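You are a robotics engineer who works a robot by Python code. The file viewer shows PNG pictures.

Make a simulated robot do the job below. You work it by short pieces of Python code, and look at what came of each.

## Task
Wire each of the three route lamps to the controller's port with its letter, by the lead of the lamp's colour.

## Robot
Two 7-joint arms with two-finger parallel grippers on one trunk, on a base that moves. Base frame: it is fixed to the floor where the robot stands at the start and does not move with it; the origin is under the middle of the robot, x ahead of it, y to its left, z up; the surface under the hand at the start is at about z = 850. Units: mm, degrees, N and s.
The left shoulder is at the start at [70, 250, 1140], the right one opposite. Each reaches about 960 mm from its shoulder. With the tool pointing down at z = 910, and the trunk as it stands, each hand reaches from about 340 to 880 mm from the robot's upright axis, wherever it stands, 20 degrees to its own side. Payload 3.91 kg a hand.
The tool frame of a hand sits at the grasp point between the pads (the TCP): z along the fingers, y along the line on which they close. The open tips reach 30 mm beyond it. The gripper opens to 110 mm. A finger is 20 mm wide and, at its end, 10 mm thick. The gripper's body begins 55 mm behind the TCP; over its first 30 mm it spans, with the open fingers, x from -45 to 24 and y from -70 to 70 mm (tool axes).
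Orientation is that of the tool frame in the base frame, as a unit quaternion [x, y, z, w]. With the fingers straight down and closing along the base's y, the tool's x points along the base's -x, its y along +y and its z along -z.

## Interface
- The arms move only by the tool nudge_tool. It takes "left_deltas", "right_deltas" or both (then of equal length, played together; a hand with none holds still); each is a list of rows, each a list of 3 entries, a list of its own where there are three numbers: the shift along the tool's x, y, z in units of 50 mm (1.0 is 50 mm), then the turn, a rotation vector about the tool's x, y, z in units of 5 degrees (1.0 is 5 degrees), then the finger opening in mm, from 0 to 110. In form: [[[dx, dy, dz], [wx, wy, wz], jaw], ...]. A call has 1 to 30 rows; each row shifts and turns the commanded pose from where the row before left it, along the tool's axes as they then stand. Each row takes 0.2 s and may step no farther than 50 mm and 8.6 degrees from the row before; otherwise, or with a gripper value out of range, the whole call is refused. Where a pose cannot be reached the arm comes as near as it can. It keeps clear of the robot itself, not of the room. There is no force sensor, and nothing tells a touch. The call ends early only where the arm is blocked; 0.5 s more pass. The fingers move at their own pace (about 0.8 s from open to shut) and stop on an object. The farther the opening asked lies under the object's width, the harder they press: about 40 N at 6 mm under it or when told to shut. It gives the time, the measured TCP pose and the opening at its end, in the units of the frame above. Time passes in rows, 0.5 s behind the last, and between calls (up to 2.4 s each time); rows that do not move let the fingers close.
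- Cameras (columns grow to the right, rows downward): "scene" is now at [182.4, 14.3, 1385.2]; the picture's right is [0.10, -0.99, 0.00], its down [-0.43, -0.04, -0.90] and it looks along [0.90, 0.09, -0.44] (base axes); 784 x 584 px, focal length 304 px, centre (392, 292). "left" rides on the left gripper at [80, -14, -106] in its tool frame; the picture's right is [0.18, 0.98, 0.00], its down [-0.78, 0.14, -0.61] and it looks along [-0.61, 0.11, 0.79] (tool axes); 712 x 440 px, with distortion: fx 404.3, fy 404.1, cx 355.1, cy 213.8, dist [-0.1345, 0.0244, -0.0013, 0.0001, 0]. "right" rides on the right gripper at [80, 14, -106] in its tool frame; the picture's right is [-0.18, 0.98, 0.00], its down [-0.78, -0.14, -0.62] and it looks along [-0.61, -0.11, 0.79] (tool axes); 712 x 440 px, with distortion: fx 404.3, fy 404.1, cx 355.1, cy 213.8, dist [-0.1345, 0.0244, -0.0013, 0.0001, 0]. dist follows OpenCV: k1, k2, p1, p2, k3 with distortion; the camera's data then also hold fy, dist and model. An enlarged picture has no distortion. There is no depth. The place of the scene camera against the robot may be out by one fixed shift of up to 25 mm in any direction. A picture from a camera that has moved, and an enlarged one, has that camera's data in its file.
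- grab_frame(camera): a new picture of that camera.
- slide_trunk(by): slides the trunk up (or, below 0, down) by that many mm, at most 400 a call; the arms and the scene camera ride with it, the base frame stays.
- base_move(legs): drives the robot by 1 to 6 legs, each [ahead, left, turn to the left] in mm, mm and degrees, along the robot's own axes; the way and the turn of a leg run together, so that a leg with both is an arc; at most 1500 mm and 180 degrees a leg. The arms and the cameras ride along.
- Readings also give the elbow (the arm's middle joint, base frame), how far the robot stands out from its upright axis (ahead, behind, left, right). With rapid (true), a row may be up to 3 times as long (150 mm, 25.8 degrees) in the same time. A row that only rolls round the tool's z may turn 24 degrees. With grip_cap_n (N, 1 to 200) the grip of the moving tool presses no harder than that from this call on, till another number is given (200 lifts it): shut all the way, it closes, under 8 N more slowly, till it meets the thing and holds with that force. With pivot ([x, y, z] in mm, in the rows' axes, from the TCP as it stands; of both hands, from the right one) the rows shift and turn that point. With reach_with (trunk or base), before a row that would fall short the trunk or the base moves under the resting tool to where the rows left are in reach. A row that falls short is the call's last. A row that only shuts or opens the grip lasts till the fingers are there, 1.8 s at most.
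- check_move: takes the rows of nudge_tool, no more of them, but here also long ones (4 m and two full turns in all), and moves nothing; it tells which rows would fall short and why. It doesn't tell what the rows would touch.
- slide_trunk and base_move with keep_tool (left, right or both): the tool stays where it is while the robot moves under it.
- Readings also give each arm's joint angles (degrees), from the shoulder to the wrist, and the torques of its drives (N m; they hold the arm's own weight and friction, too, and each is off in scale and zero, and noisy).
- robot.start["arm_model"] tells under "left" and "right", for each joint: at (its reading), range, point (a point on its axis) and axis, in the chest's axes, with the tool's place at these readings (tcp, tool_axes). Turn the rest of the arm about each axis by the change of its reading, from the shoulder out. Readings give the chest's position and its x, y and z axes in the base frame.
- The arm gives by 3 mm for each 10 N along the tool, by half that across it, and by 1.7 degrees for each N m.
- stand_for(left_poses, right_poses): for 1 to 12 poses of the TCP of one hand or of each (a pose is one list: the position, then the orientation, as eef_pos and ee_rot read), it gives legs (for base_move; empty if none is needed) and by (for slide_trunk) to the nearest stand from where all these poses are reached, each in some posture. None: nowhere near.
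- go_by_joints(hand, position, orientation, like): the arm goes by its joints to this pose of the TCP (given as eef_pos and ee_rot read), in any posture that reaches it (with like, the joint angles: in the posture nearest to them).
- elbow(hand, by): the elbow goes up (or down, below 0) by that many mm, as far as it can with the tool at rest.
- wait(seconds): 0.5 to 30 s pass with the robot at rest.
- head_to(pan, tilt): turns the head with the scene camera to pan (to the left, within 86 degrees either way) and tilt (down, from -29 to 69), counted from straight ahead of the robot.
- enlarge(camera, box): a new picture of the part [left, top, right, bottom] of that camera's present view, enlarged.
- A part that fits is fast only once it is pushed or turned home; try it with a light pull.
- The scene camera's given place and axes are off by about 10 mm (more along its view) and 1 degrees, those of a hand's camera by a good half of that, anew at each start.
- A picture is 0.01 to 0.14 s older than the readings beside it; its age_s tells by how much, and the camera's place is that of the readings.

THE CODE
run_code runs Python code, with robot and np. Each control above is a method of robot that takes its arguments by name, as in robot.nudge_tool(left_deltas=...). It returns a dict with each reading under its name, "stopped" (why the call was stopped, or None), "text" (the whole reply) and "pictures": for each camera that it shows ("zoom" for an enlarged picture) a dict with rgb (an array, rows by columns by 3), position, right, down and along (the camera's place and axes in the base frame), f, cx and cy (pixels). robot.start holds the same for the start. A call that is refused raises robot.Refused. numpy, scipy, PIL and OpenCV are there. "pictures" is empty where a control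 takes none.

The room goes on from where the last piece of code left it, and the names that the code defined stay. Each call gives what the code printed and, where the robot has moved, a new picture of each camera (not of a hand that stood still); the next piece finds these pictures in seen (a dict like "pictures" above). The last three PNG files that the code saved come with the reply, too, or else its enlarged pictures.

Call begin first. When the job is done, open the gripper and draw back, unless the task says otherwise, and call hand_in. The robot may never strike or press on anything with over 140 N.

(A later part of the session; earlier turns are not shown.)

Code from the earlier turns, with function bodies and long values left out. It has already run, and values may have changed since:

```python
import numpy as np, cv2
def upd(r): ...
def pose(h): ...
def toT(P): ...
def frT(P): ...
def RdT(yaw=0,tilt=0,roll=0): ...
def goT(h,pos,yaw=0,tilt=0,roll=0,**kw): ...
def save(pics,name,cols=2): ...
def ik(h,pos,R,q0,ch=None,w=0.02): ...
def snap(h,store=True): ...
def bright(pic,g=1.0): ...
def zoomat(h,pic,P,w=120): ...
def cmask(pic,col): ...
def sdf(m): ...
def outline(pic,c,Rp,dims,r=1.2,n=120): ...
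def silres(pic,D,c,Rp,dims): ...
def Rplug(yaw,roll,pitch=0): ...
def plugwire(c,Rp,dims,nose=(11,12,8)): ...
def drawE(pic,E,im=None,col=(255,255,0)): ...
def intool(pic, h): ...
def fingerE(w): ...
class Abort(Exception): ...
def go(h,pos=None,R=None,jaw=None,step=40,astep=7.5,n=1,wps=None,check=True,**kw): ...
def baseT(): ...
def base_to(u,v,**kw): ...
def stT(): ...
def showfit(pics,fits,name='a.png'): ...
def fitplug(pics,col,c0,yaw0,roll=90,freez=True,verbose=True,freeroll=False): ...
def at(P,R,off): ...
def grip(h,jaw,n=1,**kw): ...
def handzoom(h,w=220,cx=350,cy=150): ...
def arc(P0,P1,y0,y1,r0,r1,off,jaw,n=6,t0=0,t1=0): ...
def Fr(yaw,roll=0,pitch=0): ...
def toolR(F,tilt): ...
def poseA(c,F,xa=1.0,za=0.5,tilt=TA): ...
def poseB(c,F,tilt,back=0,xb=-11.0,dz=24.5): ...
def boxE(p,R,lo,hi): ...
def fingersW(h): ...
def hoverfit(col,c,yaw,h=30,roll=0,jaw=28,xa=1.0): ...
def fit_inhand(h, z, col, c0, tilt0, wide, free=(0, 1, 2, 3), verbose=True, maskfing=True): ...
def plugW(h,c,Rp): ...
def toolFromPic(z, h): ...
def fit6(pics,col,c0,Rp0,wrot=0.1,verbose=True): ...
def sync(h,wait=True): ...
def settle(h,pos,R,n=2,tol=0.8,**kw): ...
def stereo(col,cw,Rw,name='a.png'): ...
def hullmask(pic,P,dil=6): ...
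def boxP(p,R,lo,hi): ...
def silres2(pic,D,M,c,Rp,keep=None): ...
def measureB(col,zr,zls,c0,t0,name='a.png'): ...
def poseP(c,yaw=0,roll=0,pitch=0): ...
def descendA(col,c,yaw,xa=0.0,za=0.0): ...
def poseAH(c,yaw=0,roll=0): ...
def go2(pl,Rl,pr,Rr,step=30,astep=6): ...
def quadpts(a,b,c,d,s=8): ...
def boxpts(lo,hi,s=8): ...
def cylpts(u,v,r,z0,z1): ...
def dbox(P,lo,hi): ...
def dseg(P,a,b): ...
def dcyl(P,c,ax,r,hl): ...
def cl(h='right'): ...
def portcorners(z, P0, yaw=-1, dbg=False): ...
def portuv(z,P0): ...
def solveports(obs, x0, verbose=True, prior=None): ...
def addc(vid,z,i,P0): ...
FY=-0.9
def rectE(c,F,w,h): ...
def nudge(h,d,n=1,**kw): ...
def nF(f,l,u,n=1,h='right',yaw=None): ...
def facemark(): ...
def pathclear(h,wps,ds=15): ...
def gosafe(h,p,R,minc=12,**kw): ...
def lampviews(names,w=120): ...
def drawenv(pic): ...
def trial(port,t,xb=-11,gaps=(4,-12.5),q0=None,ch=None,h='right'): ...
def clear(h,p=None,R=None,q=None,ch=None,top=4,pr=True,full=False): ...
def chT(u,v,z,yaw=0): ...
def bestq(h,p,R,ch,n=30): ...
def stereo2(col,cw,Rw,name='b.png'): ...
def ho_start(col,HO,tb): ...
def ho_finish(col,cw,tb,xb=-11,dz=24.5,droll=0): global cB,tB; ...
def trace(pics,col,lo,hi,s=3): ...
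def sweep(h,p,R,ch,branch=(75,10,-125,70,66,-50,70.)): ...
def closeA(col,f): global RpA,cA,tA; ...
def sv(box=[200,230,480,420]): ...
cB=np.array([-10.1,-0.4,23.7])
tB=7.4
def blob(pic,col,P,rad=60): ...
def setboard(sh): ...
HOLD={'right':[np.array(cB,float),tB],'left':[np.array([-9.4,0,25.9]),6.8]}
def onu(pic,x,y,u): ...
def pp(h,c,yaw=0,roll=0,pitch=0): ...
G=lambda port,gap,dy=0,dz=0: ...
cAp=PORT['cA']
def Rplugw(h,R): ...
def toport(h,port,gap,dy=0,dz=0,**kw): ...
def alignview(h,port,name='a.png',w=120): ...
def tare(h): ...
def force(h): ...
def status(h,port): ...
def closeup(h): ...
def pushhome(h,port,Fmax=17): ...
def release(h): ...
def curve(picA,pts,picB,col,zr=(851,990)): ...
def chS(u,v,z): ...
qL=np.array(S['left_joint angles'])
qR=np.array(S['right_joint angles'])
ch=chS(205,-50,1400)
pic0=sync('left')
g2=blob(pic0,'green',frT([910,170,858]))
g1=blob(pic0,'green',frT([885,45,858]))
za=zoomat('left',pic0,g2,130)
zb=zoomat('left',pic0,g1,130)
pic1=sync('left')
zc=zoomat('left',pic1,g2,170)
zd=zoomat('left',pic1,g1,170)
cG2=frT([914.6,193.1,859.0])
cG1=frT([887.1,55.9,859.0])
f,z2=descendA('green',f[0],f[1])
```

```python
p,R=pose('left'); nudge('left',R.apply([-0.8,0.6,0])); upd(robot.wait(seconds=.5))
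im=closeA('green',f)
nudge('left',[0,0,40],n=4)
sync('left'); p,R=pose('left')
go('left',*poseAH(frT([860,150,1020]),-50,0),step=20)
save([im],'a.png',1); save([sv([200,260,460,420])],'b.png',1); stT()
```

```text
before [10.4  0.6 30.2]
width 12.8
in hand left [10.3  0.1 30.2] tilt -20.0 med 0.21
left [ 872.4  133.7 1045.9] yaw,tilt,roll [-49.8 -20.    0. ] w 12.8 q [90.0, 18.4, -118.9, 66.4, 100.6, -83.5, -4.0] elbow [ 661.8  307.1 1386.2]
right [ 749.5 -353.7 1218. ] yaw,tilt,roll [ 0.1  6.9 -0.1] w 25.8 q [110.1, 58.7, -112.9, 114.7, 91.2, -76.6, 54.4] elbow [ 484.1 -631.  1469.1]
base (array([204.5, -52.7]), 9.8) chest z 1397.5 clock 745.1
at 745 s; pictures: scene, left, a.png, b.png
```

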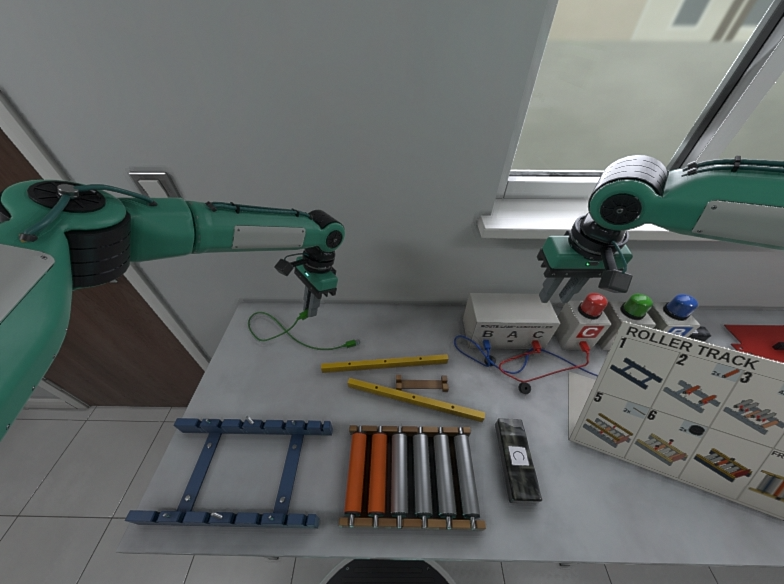

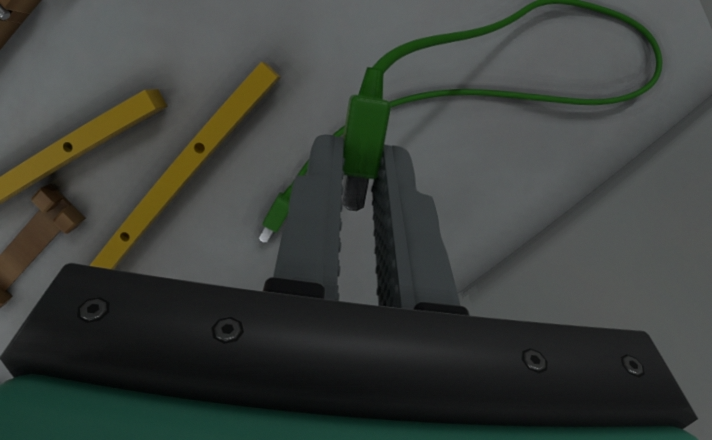

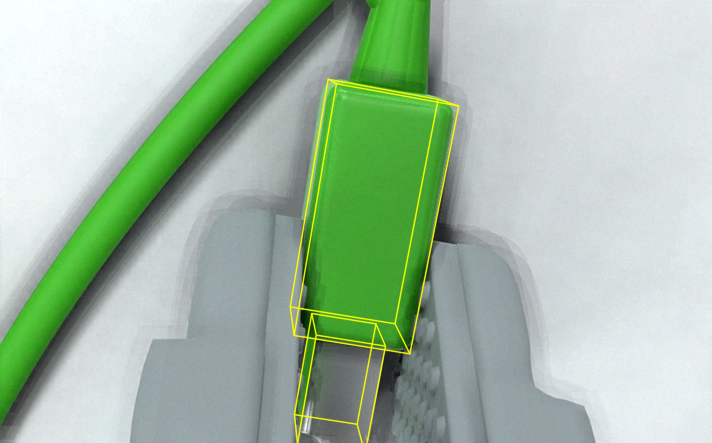

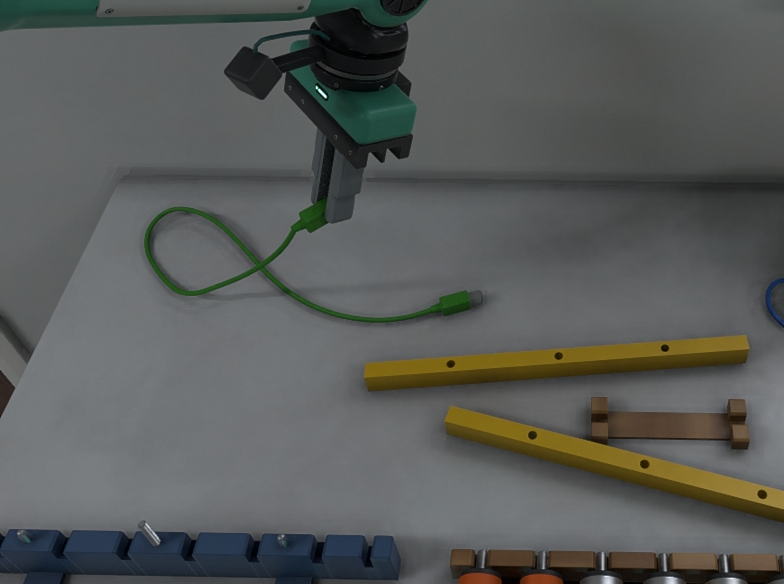

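```python
HO=frT([830,-50,1100])
go('left',*poseAH(frT([830,0,1090]),-10,0),step=20,astep=6)
print(pathclear('right',[poseB(HO,Fr(0,45),10,back=110)]))
cw,Rw,dr=ho_start('green',HO,10)
stT()
```

```text
worst at [ 752.8 -338.7 1216.4] right [(178, 'fingers', 'board'), (187, 'body', 'board'), (230, 'sidebox', 'sill')] q [108, 58, -112, 114, 92, -74, 55]
177.87691978174436
stereo d [ 0.2 -0.1  0.1] rot [-1.7  0.2  0.9] in right [-10.1  -0.5  46.1] in left [10.2  0.  30. ]
left [ 851.2  -32.6 1118.4] yaw,tilt,roll [  0.1 -20.1 -44.9] w 12.8 q [77.4, 23.7, -91.4, 68.3, 130.5, -69.3, 23.4] elbow [ 641.6  340.7 1317.8]
right [ 813.4  -80.6 1130.9] yaw,tilt,roll [-0. 10. 45.] w 31.8 q [86.1, 37.0, -104.6, 100.4, 100.1, -29.6, 57.7] elbow [ 600.9 -524.9 1372.4]
base (array([204.5, -52.7]), 9.8) chest z 1399.2 clock 757.0
at 757 s; pictures: scene, right, left, b.png
```

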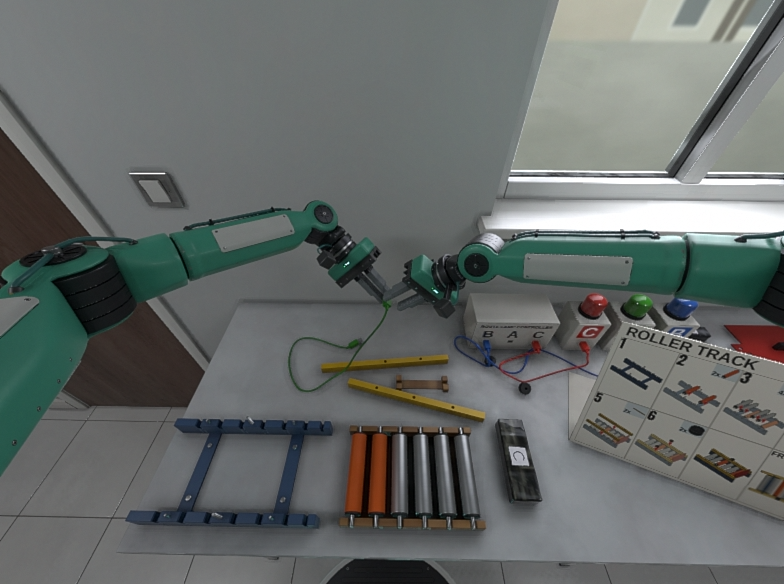

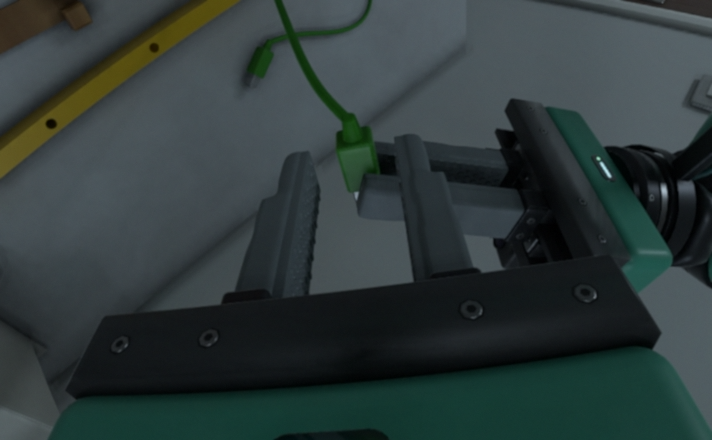

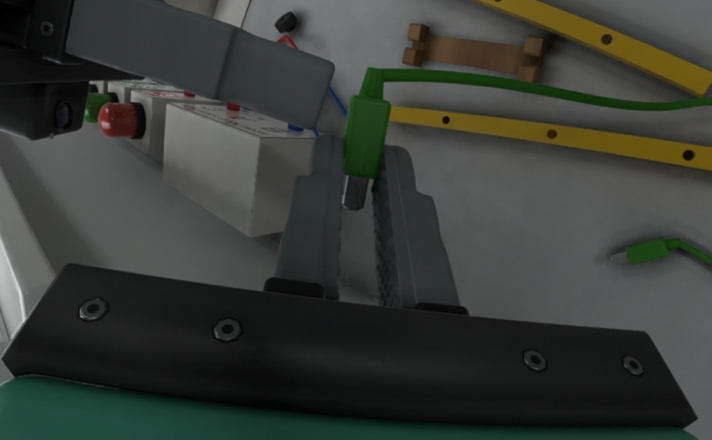

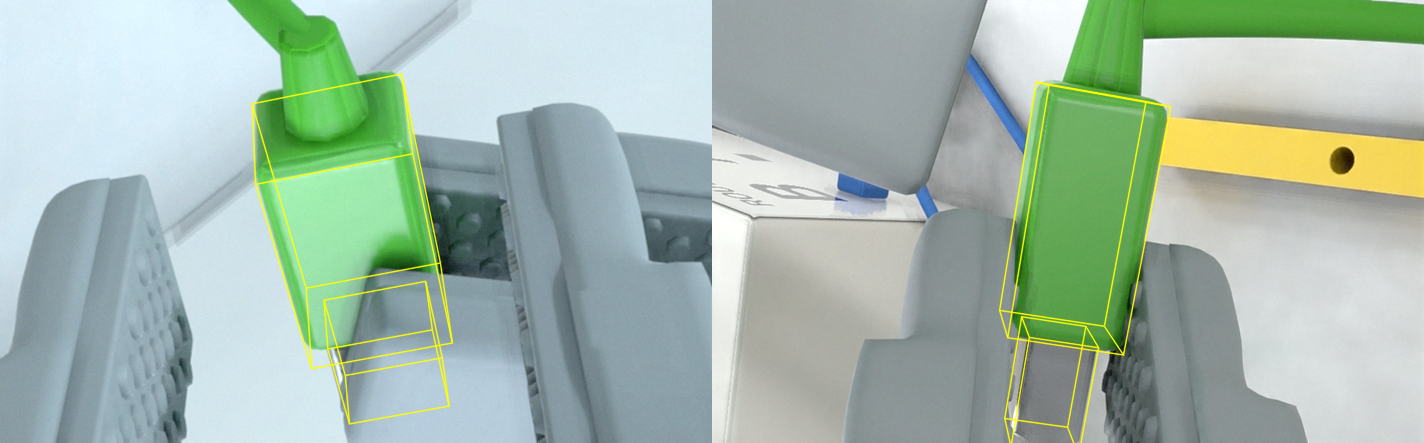

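```python
ho_finish('green',cw,10)
HOLD['right']=[np.array(cB,float),tB]; print(HOLD); stT()
```

```text
right width 15.2
14.7
plug in right [-10.1  -0.5  28.7] tilt 9.6 med 0.16
{'right': [array([-10.1,  -0.5,  28.7]), np.float64(9.589430810752377)], 'left': [array([-9.4,  0. , 25.9]), 6.8]}
left [ 853.3  -19.5 1131.5] yaw,tilt,roll [  0.1 -20.2 -45.4] w 49.6 q [77.8, 25.2, -90.0, 68.9, 130.7, -71.0, 23.6] elbow [ 640.7  350.  1321.2]
right [ 815.7  -68.4 1118.1] yaw,tilt,roll [ 0.2 10.  45.2] w 14.7 q [84.3, 35.0, -104.3, 98.6, 98.7, -28.8, 58.0] elbow [ 611.6 -516.  1359.1]
base (array([204.5, -52.7]), 9.8) chest z 1399.2 clock 767.6
at 768 s; pictures: scene, right, left, b.png, a.png
```

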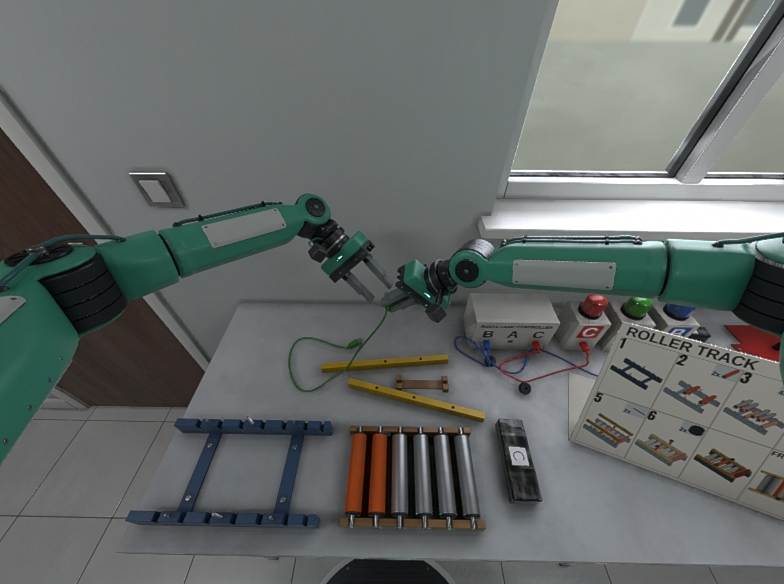

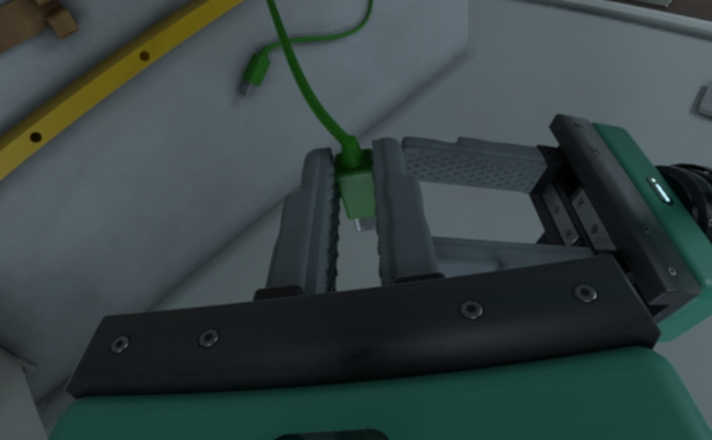

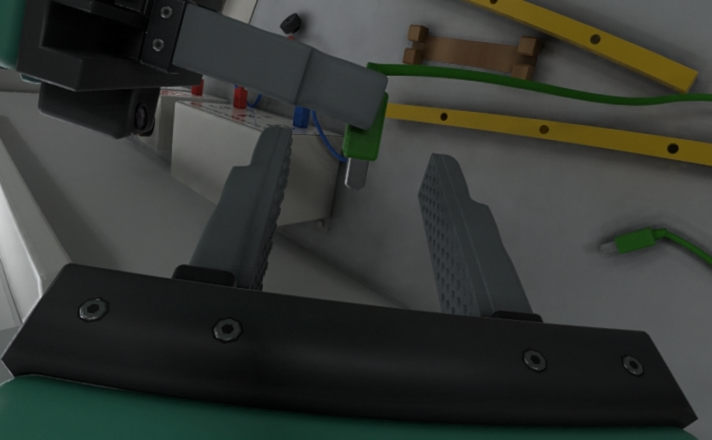

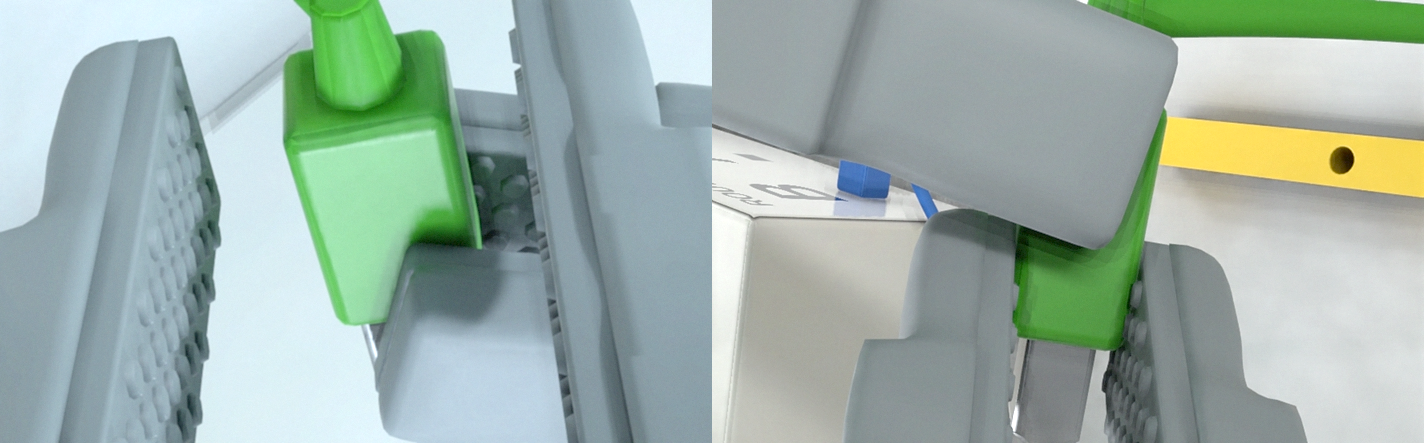

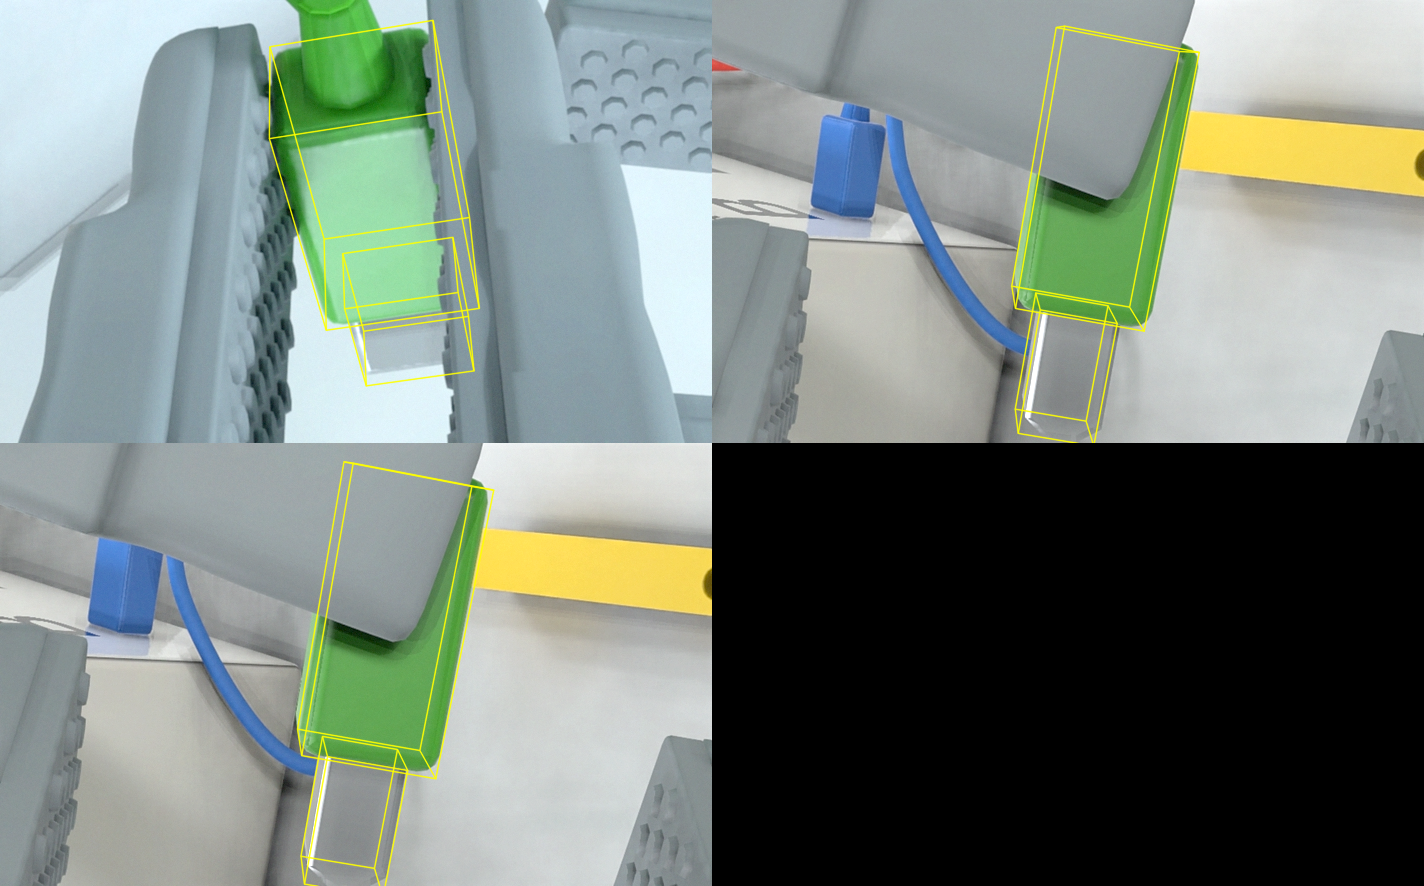

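```python
p,R=pose('left'); go('left',p+R.apply([0,0,-70]),R,step=20)
go2(frT([860,130,1150]),RdT(-50,-15),*pp('right',frT([850,-170,1220]),-10),step=20,astep=5)
goT('left',[885,70,990],-72,-18,jaw=50,step=25)
pic=sync('left'); g1=blob(pic,'green',cG1); print(toT(g1))
z=zoomat('left',pic,g1,170)
for roll in(90,0): f1=fitplug([z],'green',np.r_[g1[:2],859 if roll else 857.6],-80,roll=roll,freez=False)
save([bright(z,.8)],'a.png',1); save([sv([260,270,540,450])],'b.png',1); stT()
```

```text
[903.2  45.3 858. ]
green [902.   42.9 859. ] yaw -105.1 droll,pitch [0. 0.] med 0.17
green [902.2  42.2 857.6] yaw -99.7 droll,pitch [0. 0.] med 0.71
left [885.7  71.3 987.2] yaw,tilt,roll [-72.1 -18.3   0.2] w 49.6 q [80.8, 10.7, -113.2, 59.3, 87.5, -80.7, -20.3] elbow [ 667.4  254.6 1333.1]
right [ 833.8 -165.8 1247.8] yaw,tilt,roll [-10.2   9.6   0. ] w 14.7 q [111.7, 27.5, -114.4, 97.0, 98.1, -71.9, 75.9] elbow [ 615.9 -468.4 1534. ]
base (array([204.5, -52.7]), 9.8) chest z 1403.4 clock 775.7
at 776 s; pictures: scene, right, left, a.png, b.png
```

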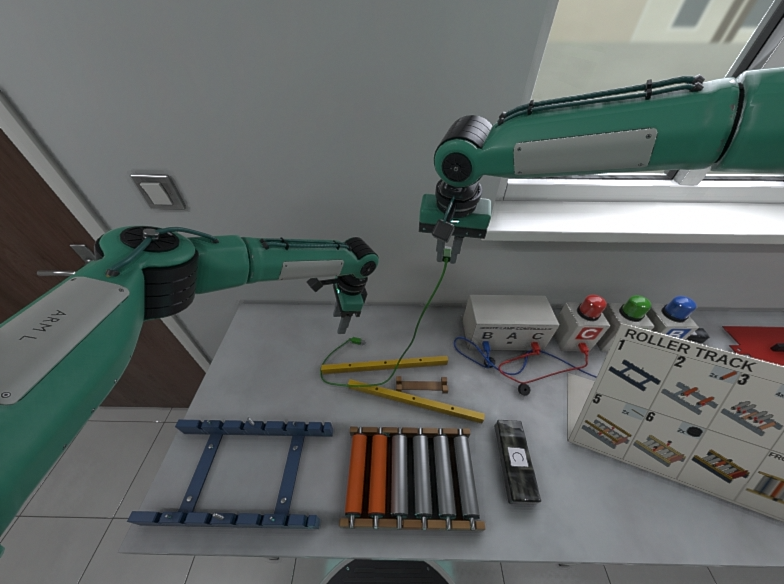

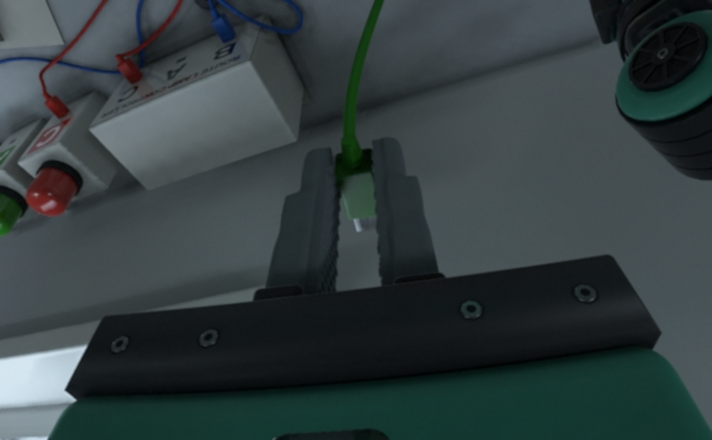

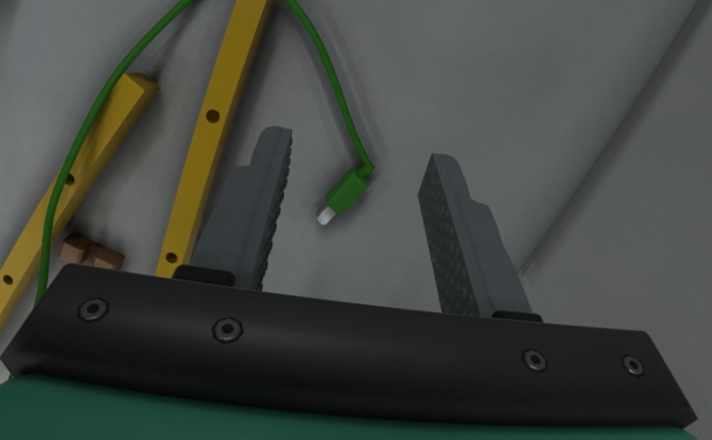

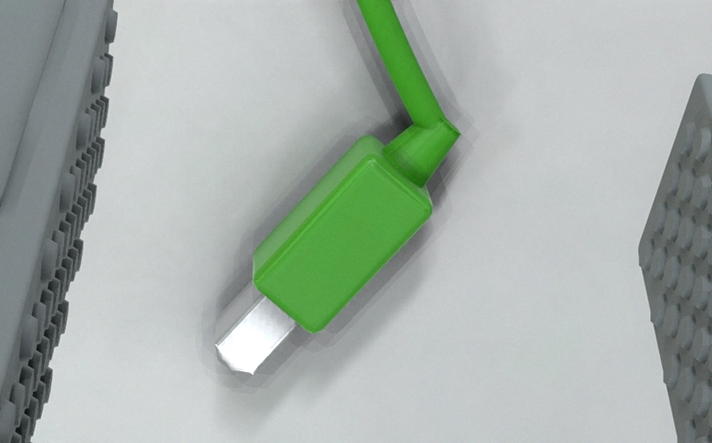

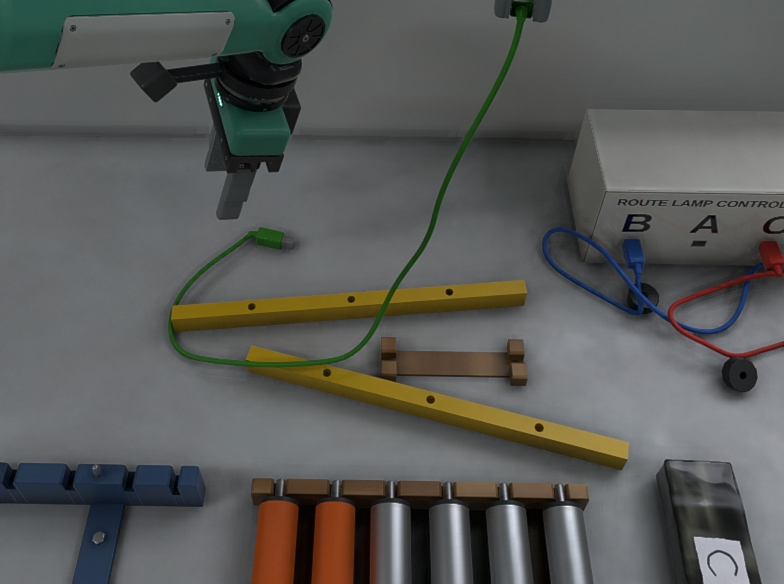

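```python
cG1=frT([902,42.9,859.0])
pathclear('left',[poseA(cG1,Fr(-105))])
f,z=hoverfit('green',cG1,-105,jaw=26)
f,z2=descendA('green',f[0],f[1])
showfit([z2],[f]); stT()
```

```text
worst at [896.7  22.9 884.3] left [(23, 'fingers', 'bars'), (56, 'body', 'bars'), (59, 'sidebox', 'bars')] q [71, -1, -119, 43, 79, -69, -50]
green [901.2  41.4 859. ] yaw -105.2 droll,pitch [0. 0.] med 0.2
settle [ 0.6 -1.6  0.5]
green [902.3  40.5 859. ] yaw -105.2 droll,pitch [0. 0.] med 0.21
in left [10.7  0.5 30.7]
left [896.4  20.7 884.2] yaw,tilt,roll [-105.2  -20.    -0. ] w 25.6 q [72.0, 0.2, -117.8, 46.2, 77.9, -69.9, -48.2] elbow [ 654.3  184.1 1264.2]
right [ 833.7 -166.1 1247.8] yaw,tilt,roll [-10.2   9.6   0. ] w 14.7 q [112.3, 27.6, -113.8, 96.8, 98.7, -72.7, 75.5] elbow [ 614.2 -469.  1527.3]
base (array([204.5, -52.7]), 9.8) chest z 1394.1 clock 781.6
at 782 s; pictures: scene, left, a.png
```

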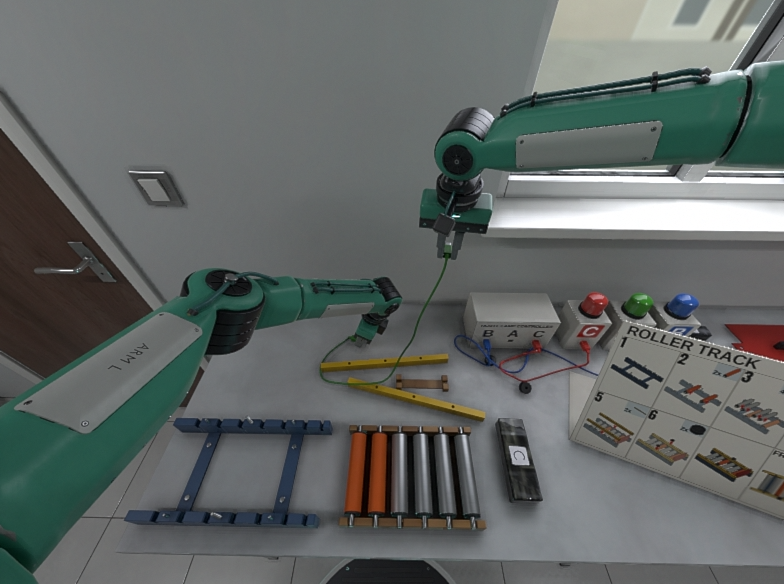

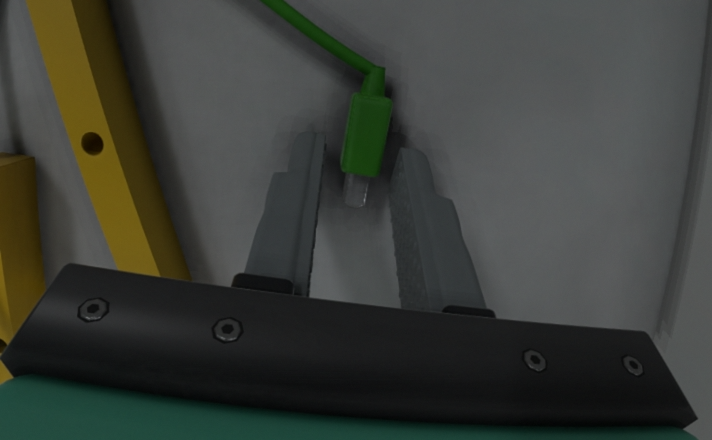

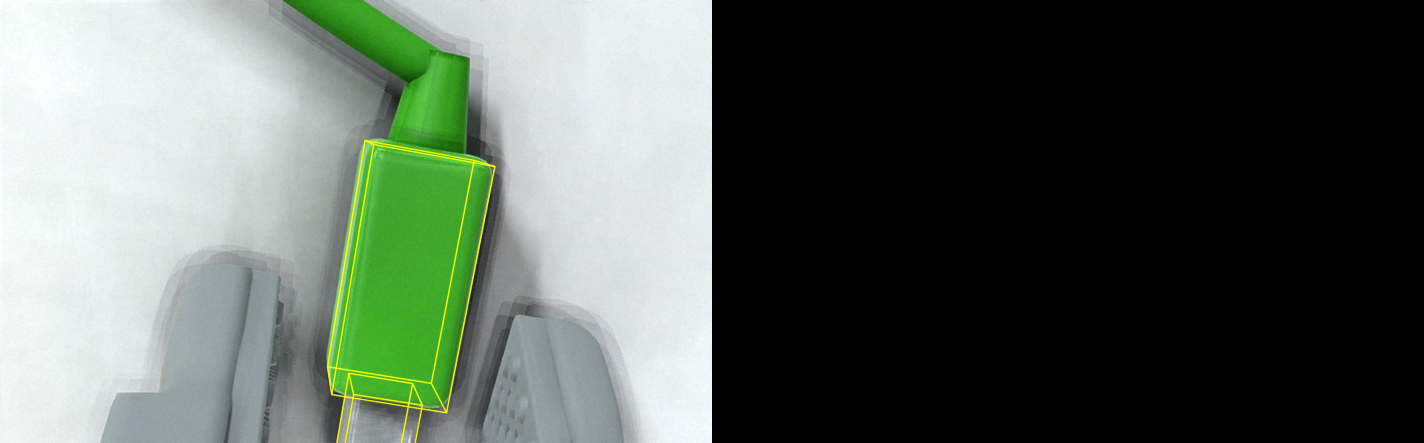

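```python
p,R=pose('left'); nudge('left',R.apply([0.2,0.4,0.6])); upd(robot.wait(seconds=.5))
im=closeA('green',f)
nudge('left',[0,0,40],n=4)
sync('left')
go('left',*poseAH(frT([850,110,1020]),-80,0),step=15)
s1=sv([260,240,540,450])
go('left',*poseAH(frT([830,130,1230]),-20,0),step=20)
save([im],'a.png',1); save([s1,sv([260,240,540,450])],'b.png'); stT()
```

```text
before [11.2  0.1 28.9]
width 12.7
in hand left [11.2  0.1 28.9] tilt -20.0 med 0.2
left [ 849.   123.8 1254.1] yaw,tilt,roll [-19.8 -19.9   0. ] w 12.7 q [102.2, 26.3, -104.0, 75.0, 111.7, -102.2, 27.7] elbow [ 633.7  358.7 1465.6]
right [ 833.  -165.4 1247.9] yaw,tilt,roll [-10.2   9.6  -0.1] w 14.7 q [112.6, 27.6, -113.9, 96.7, 99.0, -72.8, 75.3] elbow [ 610.6 -472.8 1524.1]
base (array([204.5, -52.7]), 9.8) chest z 1391.9 clock 791.1
at 791 s; pictures: scene, left, a.png, b.png
```

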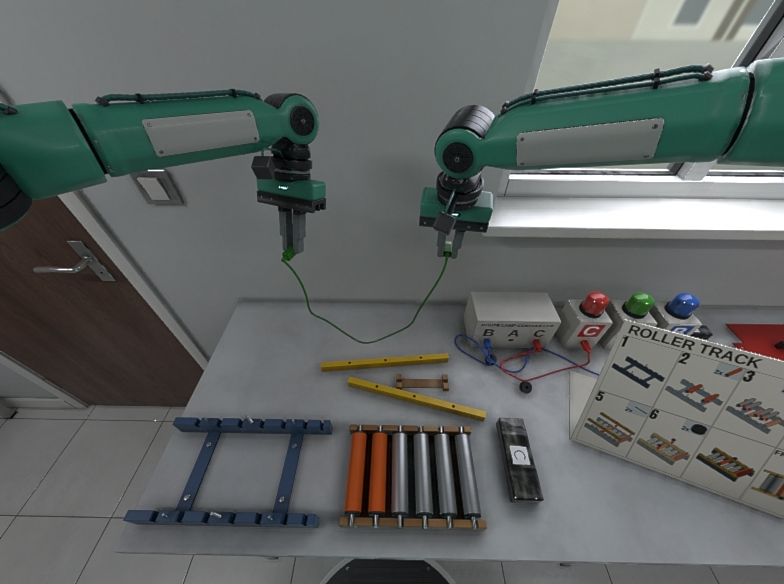

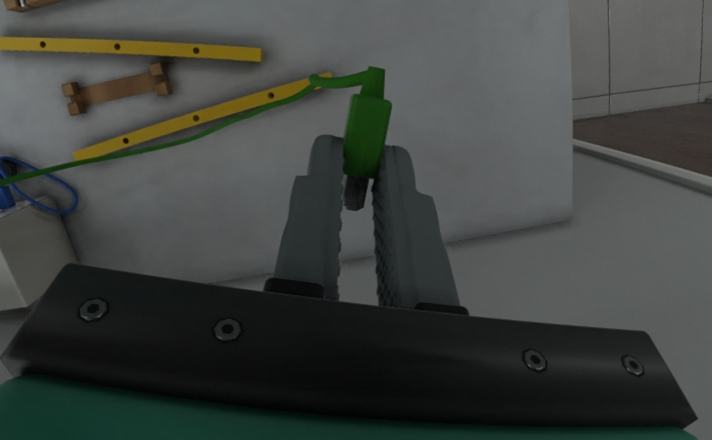

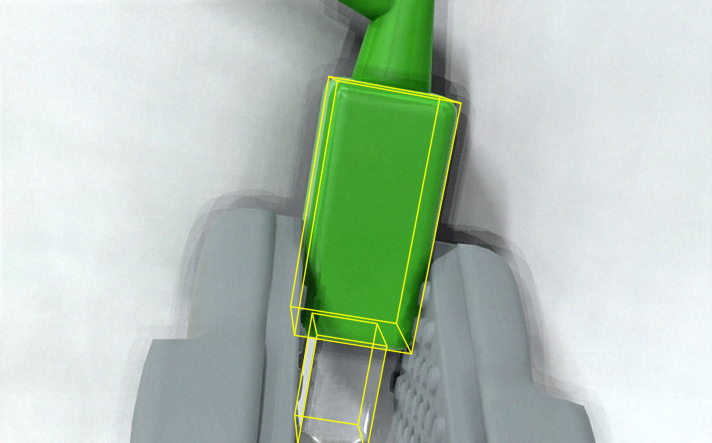

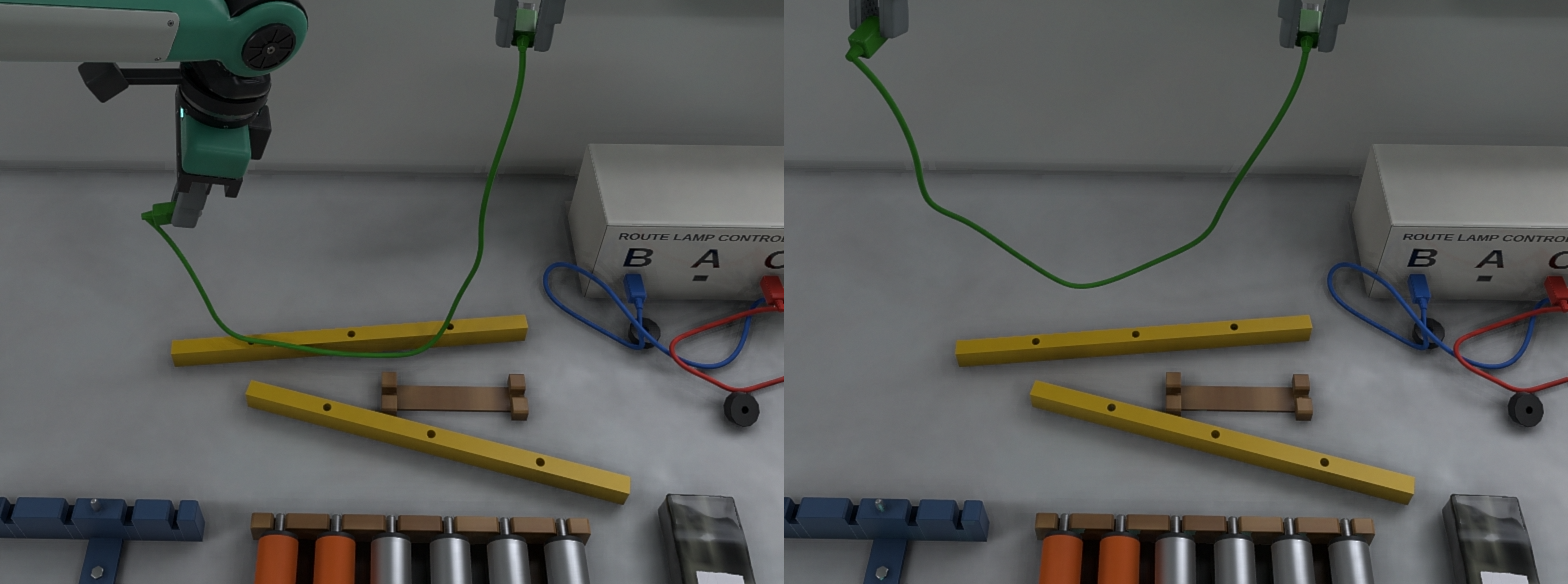

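```python
ps=snap('scene')
pts=[(284,260),(296,274),(304,292),(310,313),(325,320),(345,335),(366,343),(390,335),(413,322),(424,300),(438,280),(447,259)]
P=np.array([onu(ps,x,y,815) for (x,y) in pts]); print(P[[0,6,-1]]); print('len',np.linalg.norm(np.diff(P,axis=0),axis=1).sum())
upd(robot.slide_trunk(by=60)); base_to(232,-260); stT(); cl('left'); cl('right')
```

```text
[[ 815.   150.6 1235.5]
 [ 815.    13.6  970.7]
 [ 815.  -153.4 1237.8]]
len 653.6855252040446
base (array([ 232.4, -262.7]), 9.6)
left [ 876.4  -88.2 1312.7] yaw,tilt,roll [-20.2 -19.9   0.1] w 12.7 q [102.5, 26.2, -104.3, 75.1, 112.0, -102.1, 27.5] elbow [ 663.4  146.9 1526. ]
right [ 860.1 -378.4 1307.1] yaw,tilt,roll [-10.4   9.6  -0.1] w 14.7 q [112.6, 27.6, -113.7, 96.9, 99.0, -73.1, 75.3] elbow [ 641.3 -678.8 1583.8]
base (array([ 232.4, -262.7]), 9.6) chest z 1450.7 clock 795.9
left [(67, 'wrist', 'wall'), (93, 'flange', 'wall'), (96, 'sidebox', 'wall'), (99, 'body', 'wall')] q [102, 26, -104, 75, 112, -102, 28]
right [(150, 'fingers', 'sill'), (158, 'sidebox', 'wall'), (168, 'body', 'wall'), (173, 'wrist', 'wall')] q [113, 28, -114, 97, 99, -73, 75]
at 796 s; pictures: scene, right, left
```

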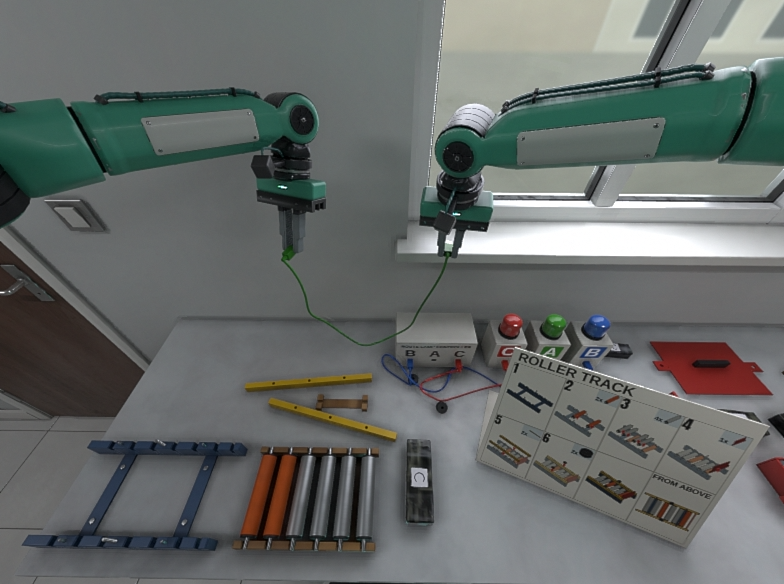

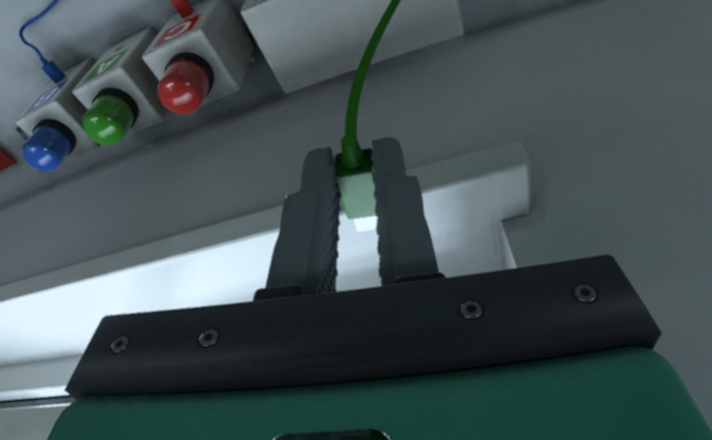

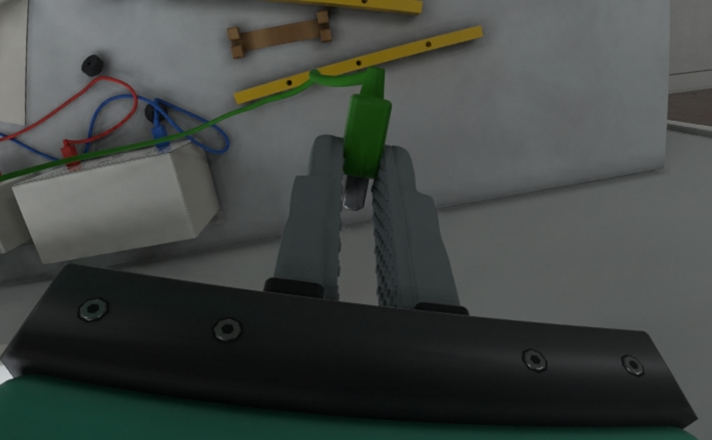

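```python
wa=pp('right',G(cAp,10,0,200),FY); wb=pp('right',G(cAp,6,0,70),FY); wc=pp('right',G(cAp,4.5,0,0),FY)
print(pathclear('right',[wa,wb,wc]))
go2(*poseAH(frT([810,-60,1290]),-30,0),*wa,step=20); cl('right')
gosafe('right',*wb,step=15)
pic=sync('right'); save([drawenv(pic)],'a.png',1); save([sv([340,270,540,420])],'b.png',1); stT()
```

```text
worst at [ 828.4 -390.7  917.5] right [(22, 'sidebox', 'ctl'), (29, 'body', 'ctl'), (29, 'fingers', 'ctl')] q [78, 19, -128, 80, 70, -45, 77]
21.681640925213426
right [(88, 'body', 'board'), (124, 'fingers', 'board'), (124, 'fingers', 'ctl'), (142, 'sidebox', 'sill')] q [98, 28, -123, 102, 81, -58, 77]
worst at [ 826.9 -390.6  987.5] right [(31, 'fingers', 'ctl'), (70, 'body', 'board'), (81, 'body', 'ctl')] q [85, 23, -127, 90, 73, -49, 78]
right [(32, 'fingers', 'ctl'), (68, 'body', 'board'), (82, 'body', 'ctl')] q [84, 25, -124, 91, 71, -51, 78]
left [ 827.3  -67.  1313.6] yaw,tilt,roll [-30.1 -19.9  -0.1] w 12.7 q [104.4, 32.3, -104.4, 88.1, 110.4, -101.9, 24.2] elbow [ 641.8  186.6 1527.9]
right [ 825.2 -388.7  988.9] yaw,tilt,roll [-0.7  9.7  0.2] w 14.7 q [84.0, 24.9, -123.7, 90.8, 70.7, -51.1, 77.6] elbow [ 665.3 -662.2 1398. ]
base (array([ 232.4, -262.6]), 9.6) chest z 1448.1 clock 804.1
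at 804 s; pictures: scene, right, left, a.png, b.png
```

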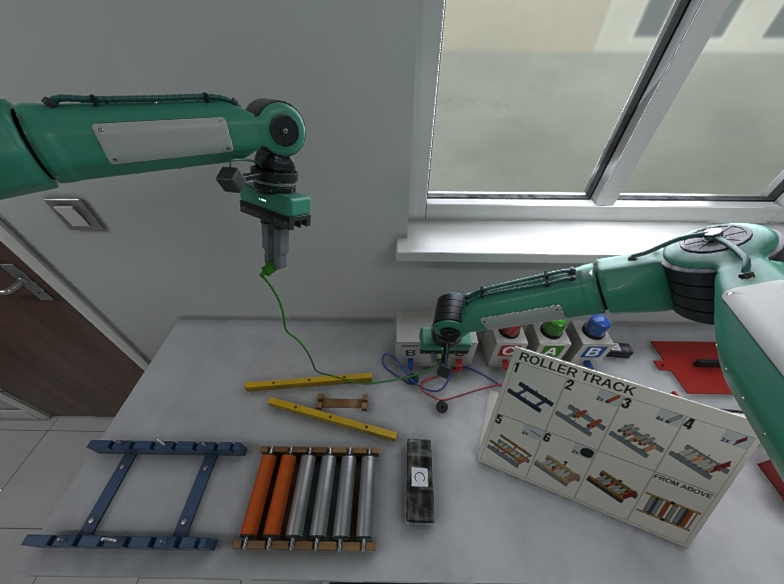

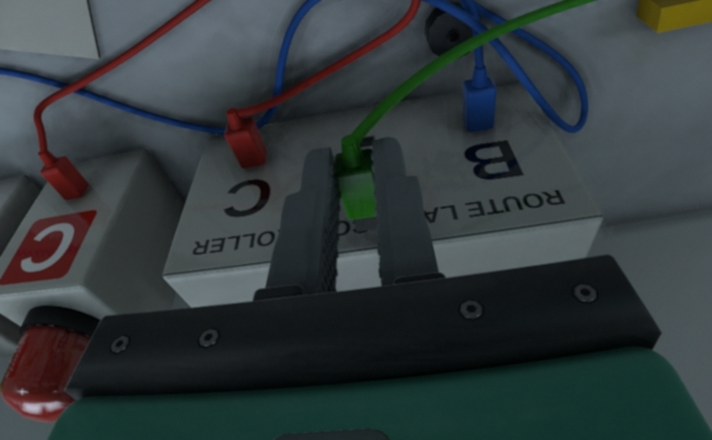

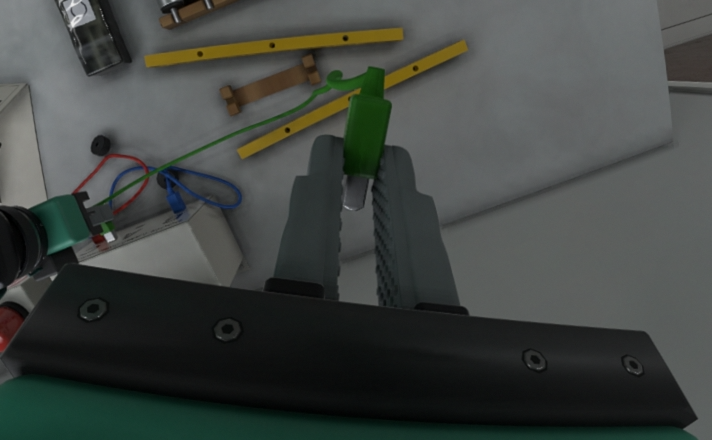

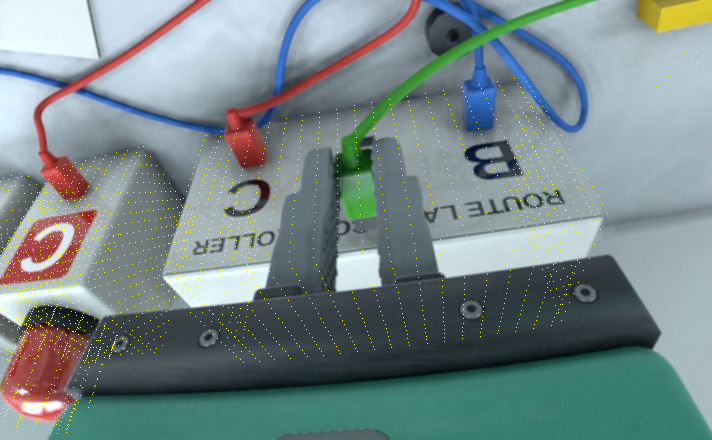

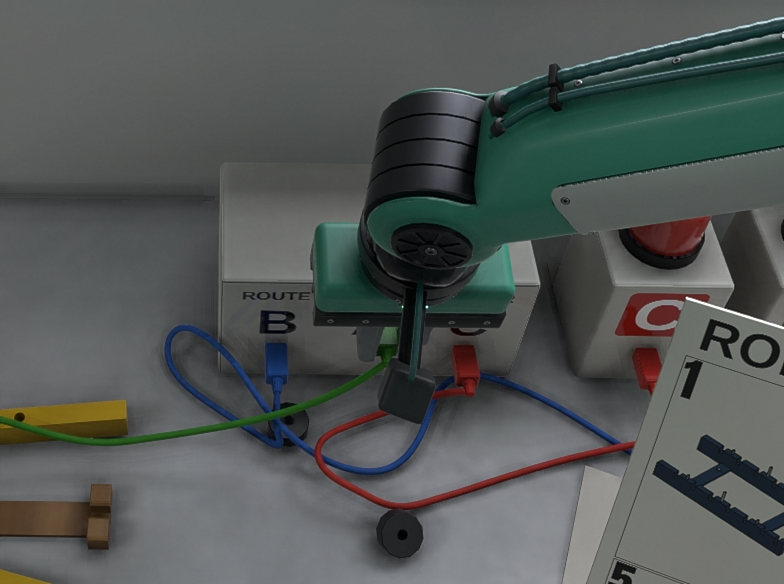

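```python
gosafe('right',*pp('right',G(cAp,5,0,15),FY),step=10)
print(toport('right',cAp,4.5,step=5)); cl('right')
z=alignview('right',cAp); tare('right')
save([sv([340,270,540,420])],'b.png',1)
```

```text
worst at [ 827.9 -390.7  932.5] right [(30, 'fingers', 'ctl'), (36, 'body', 'ctl'), (36, 'sidebox', 'ctl')] q [78, 22, -125, 83, 69, -47, 77]
right [(29, 'fingers', 'ctl'), (33, 'sidebox', 'ctl'), (34, 'body', 'ctl')] q [78, 22, -124, 84, 68, -48, 76]
[ 0.1 -0.9 -1.8]
right [(20, 'sidebox', 'ctl'), (29, 'body', 'ctl'), (30, 'fingers', 'ctl'), (35, 'forearm', 'board')] q [76, 22, -124, 81, 68, -47, 76]
gap 4.5 off (lat,up) [-0.8 -1.9] angles [-0.1  0.1  0.2]
at 809 s; pictures: scene, right, a.png, b.png
```

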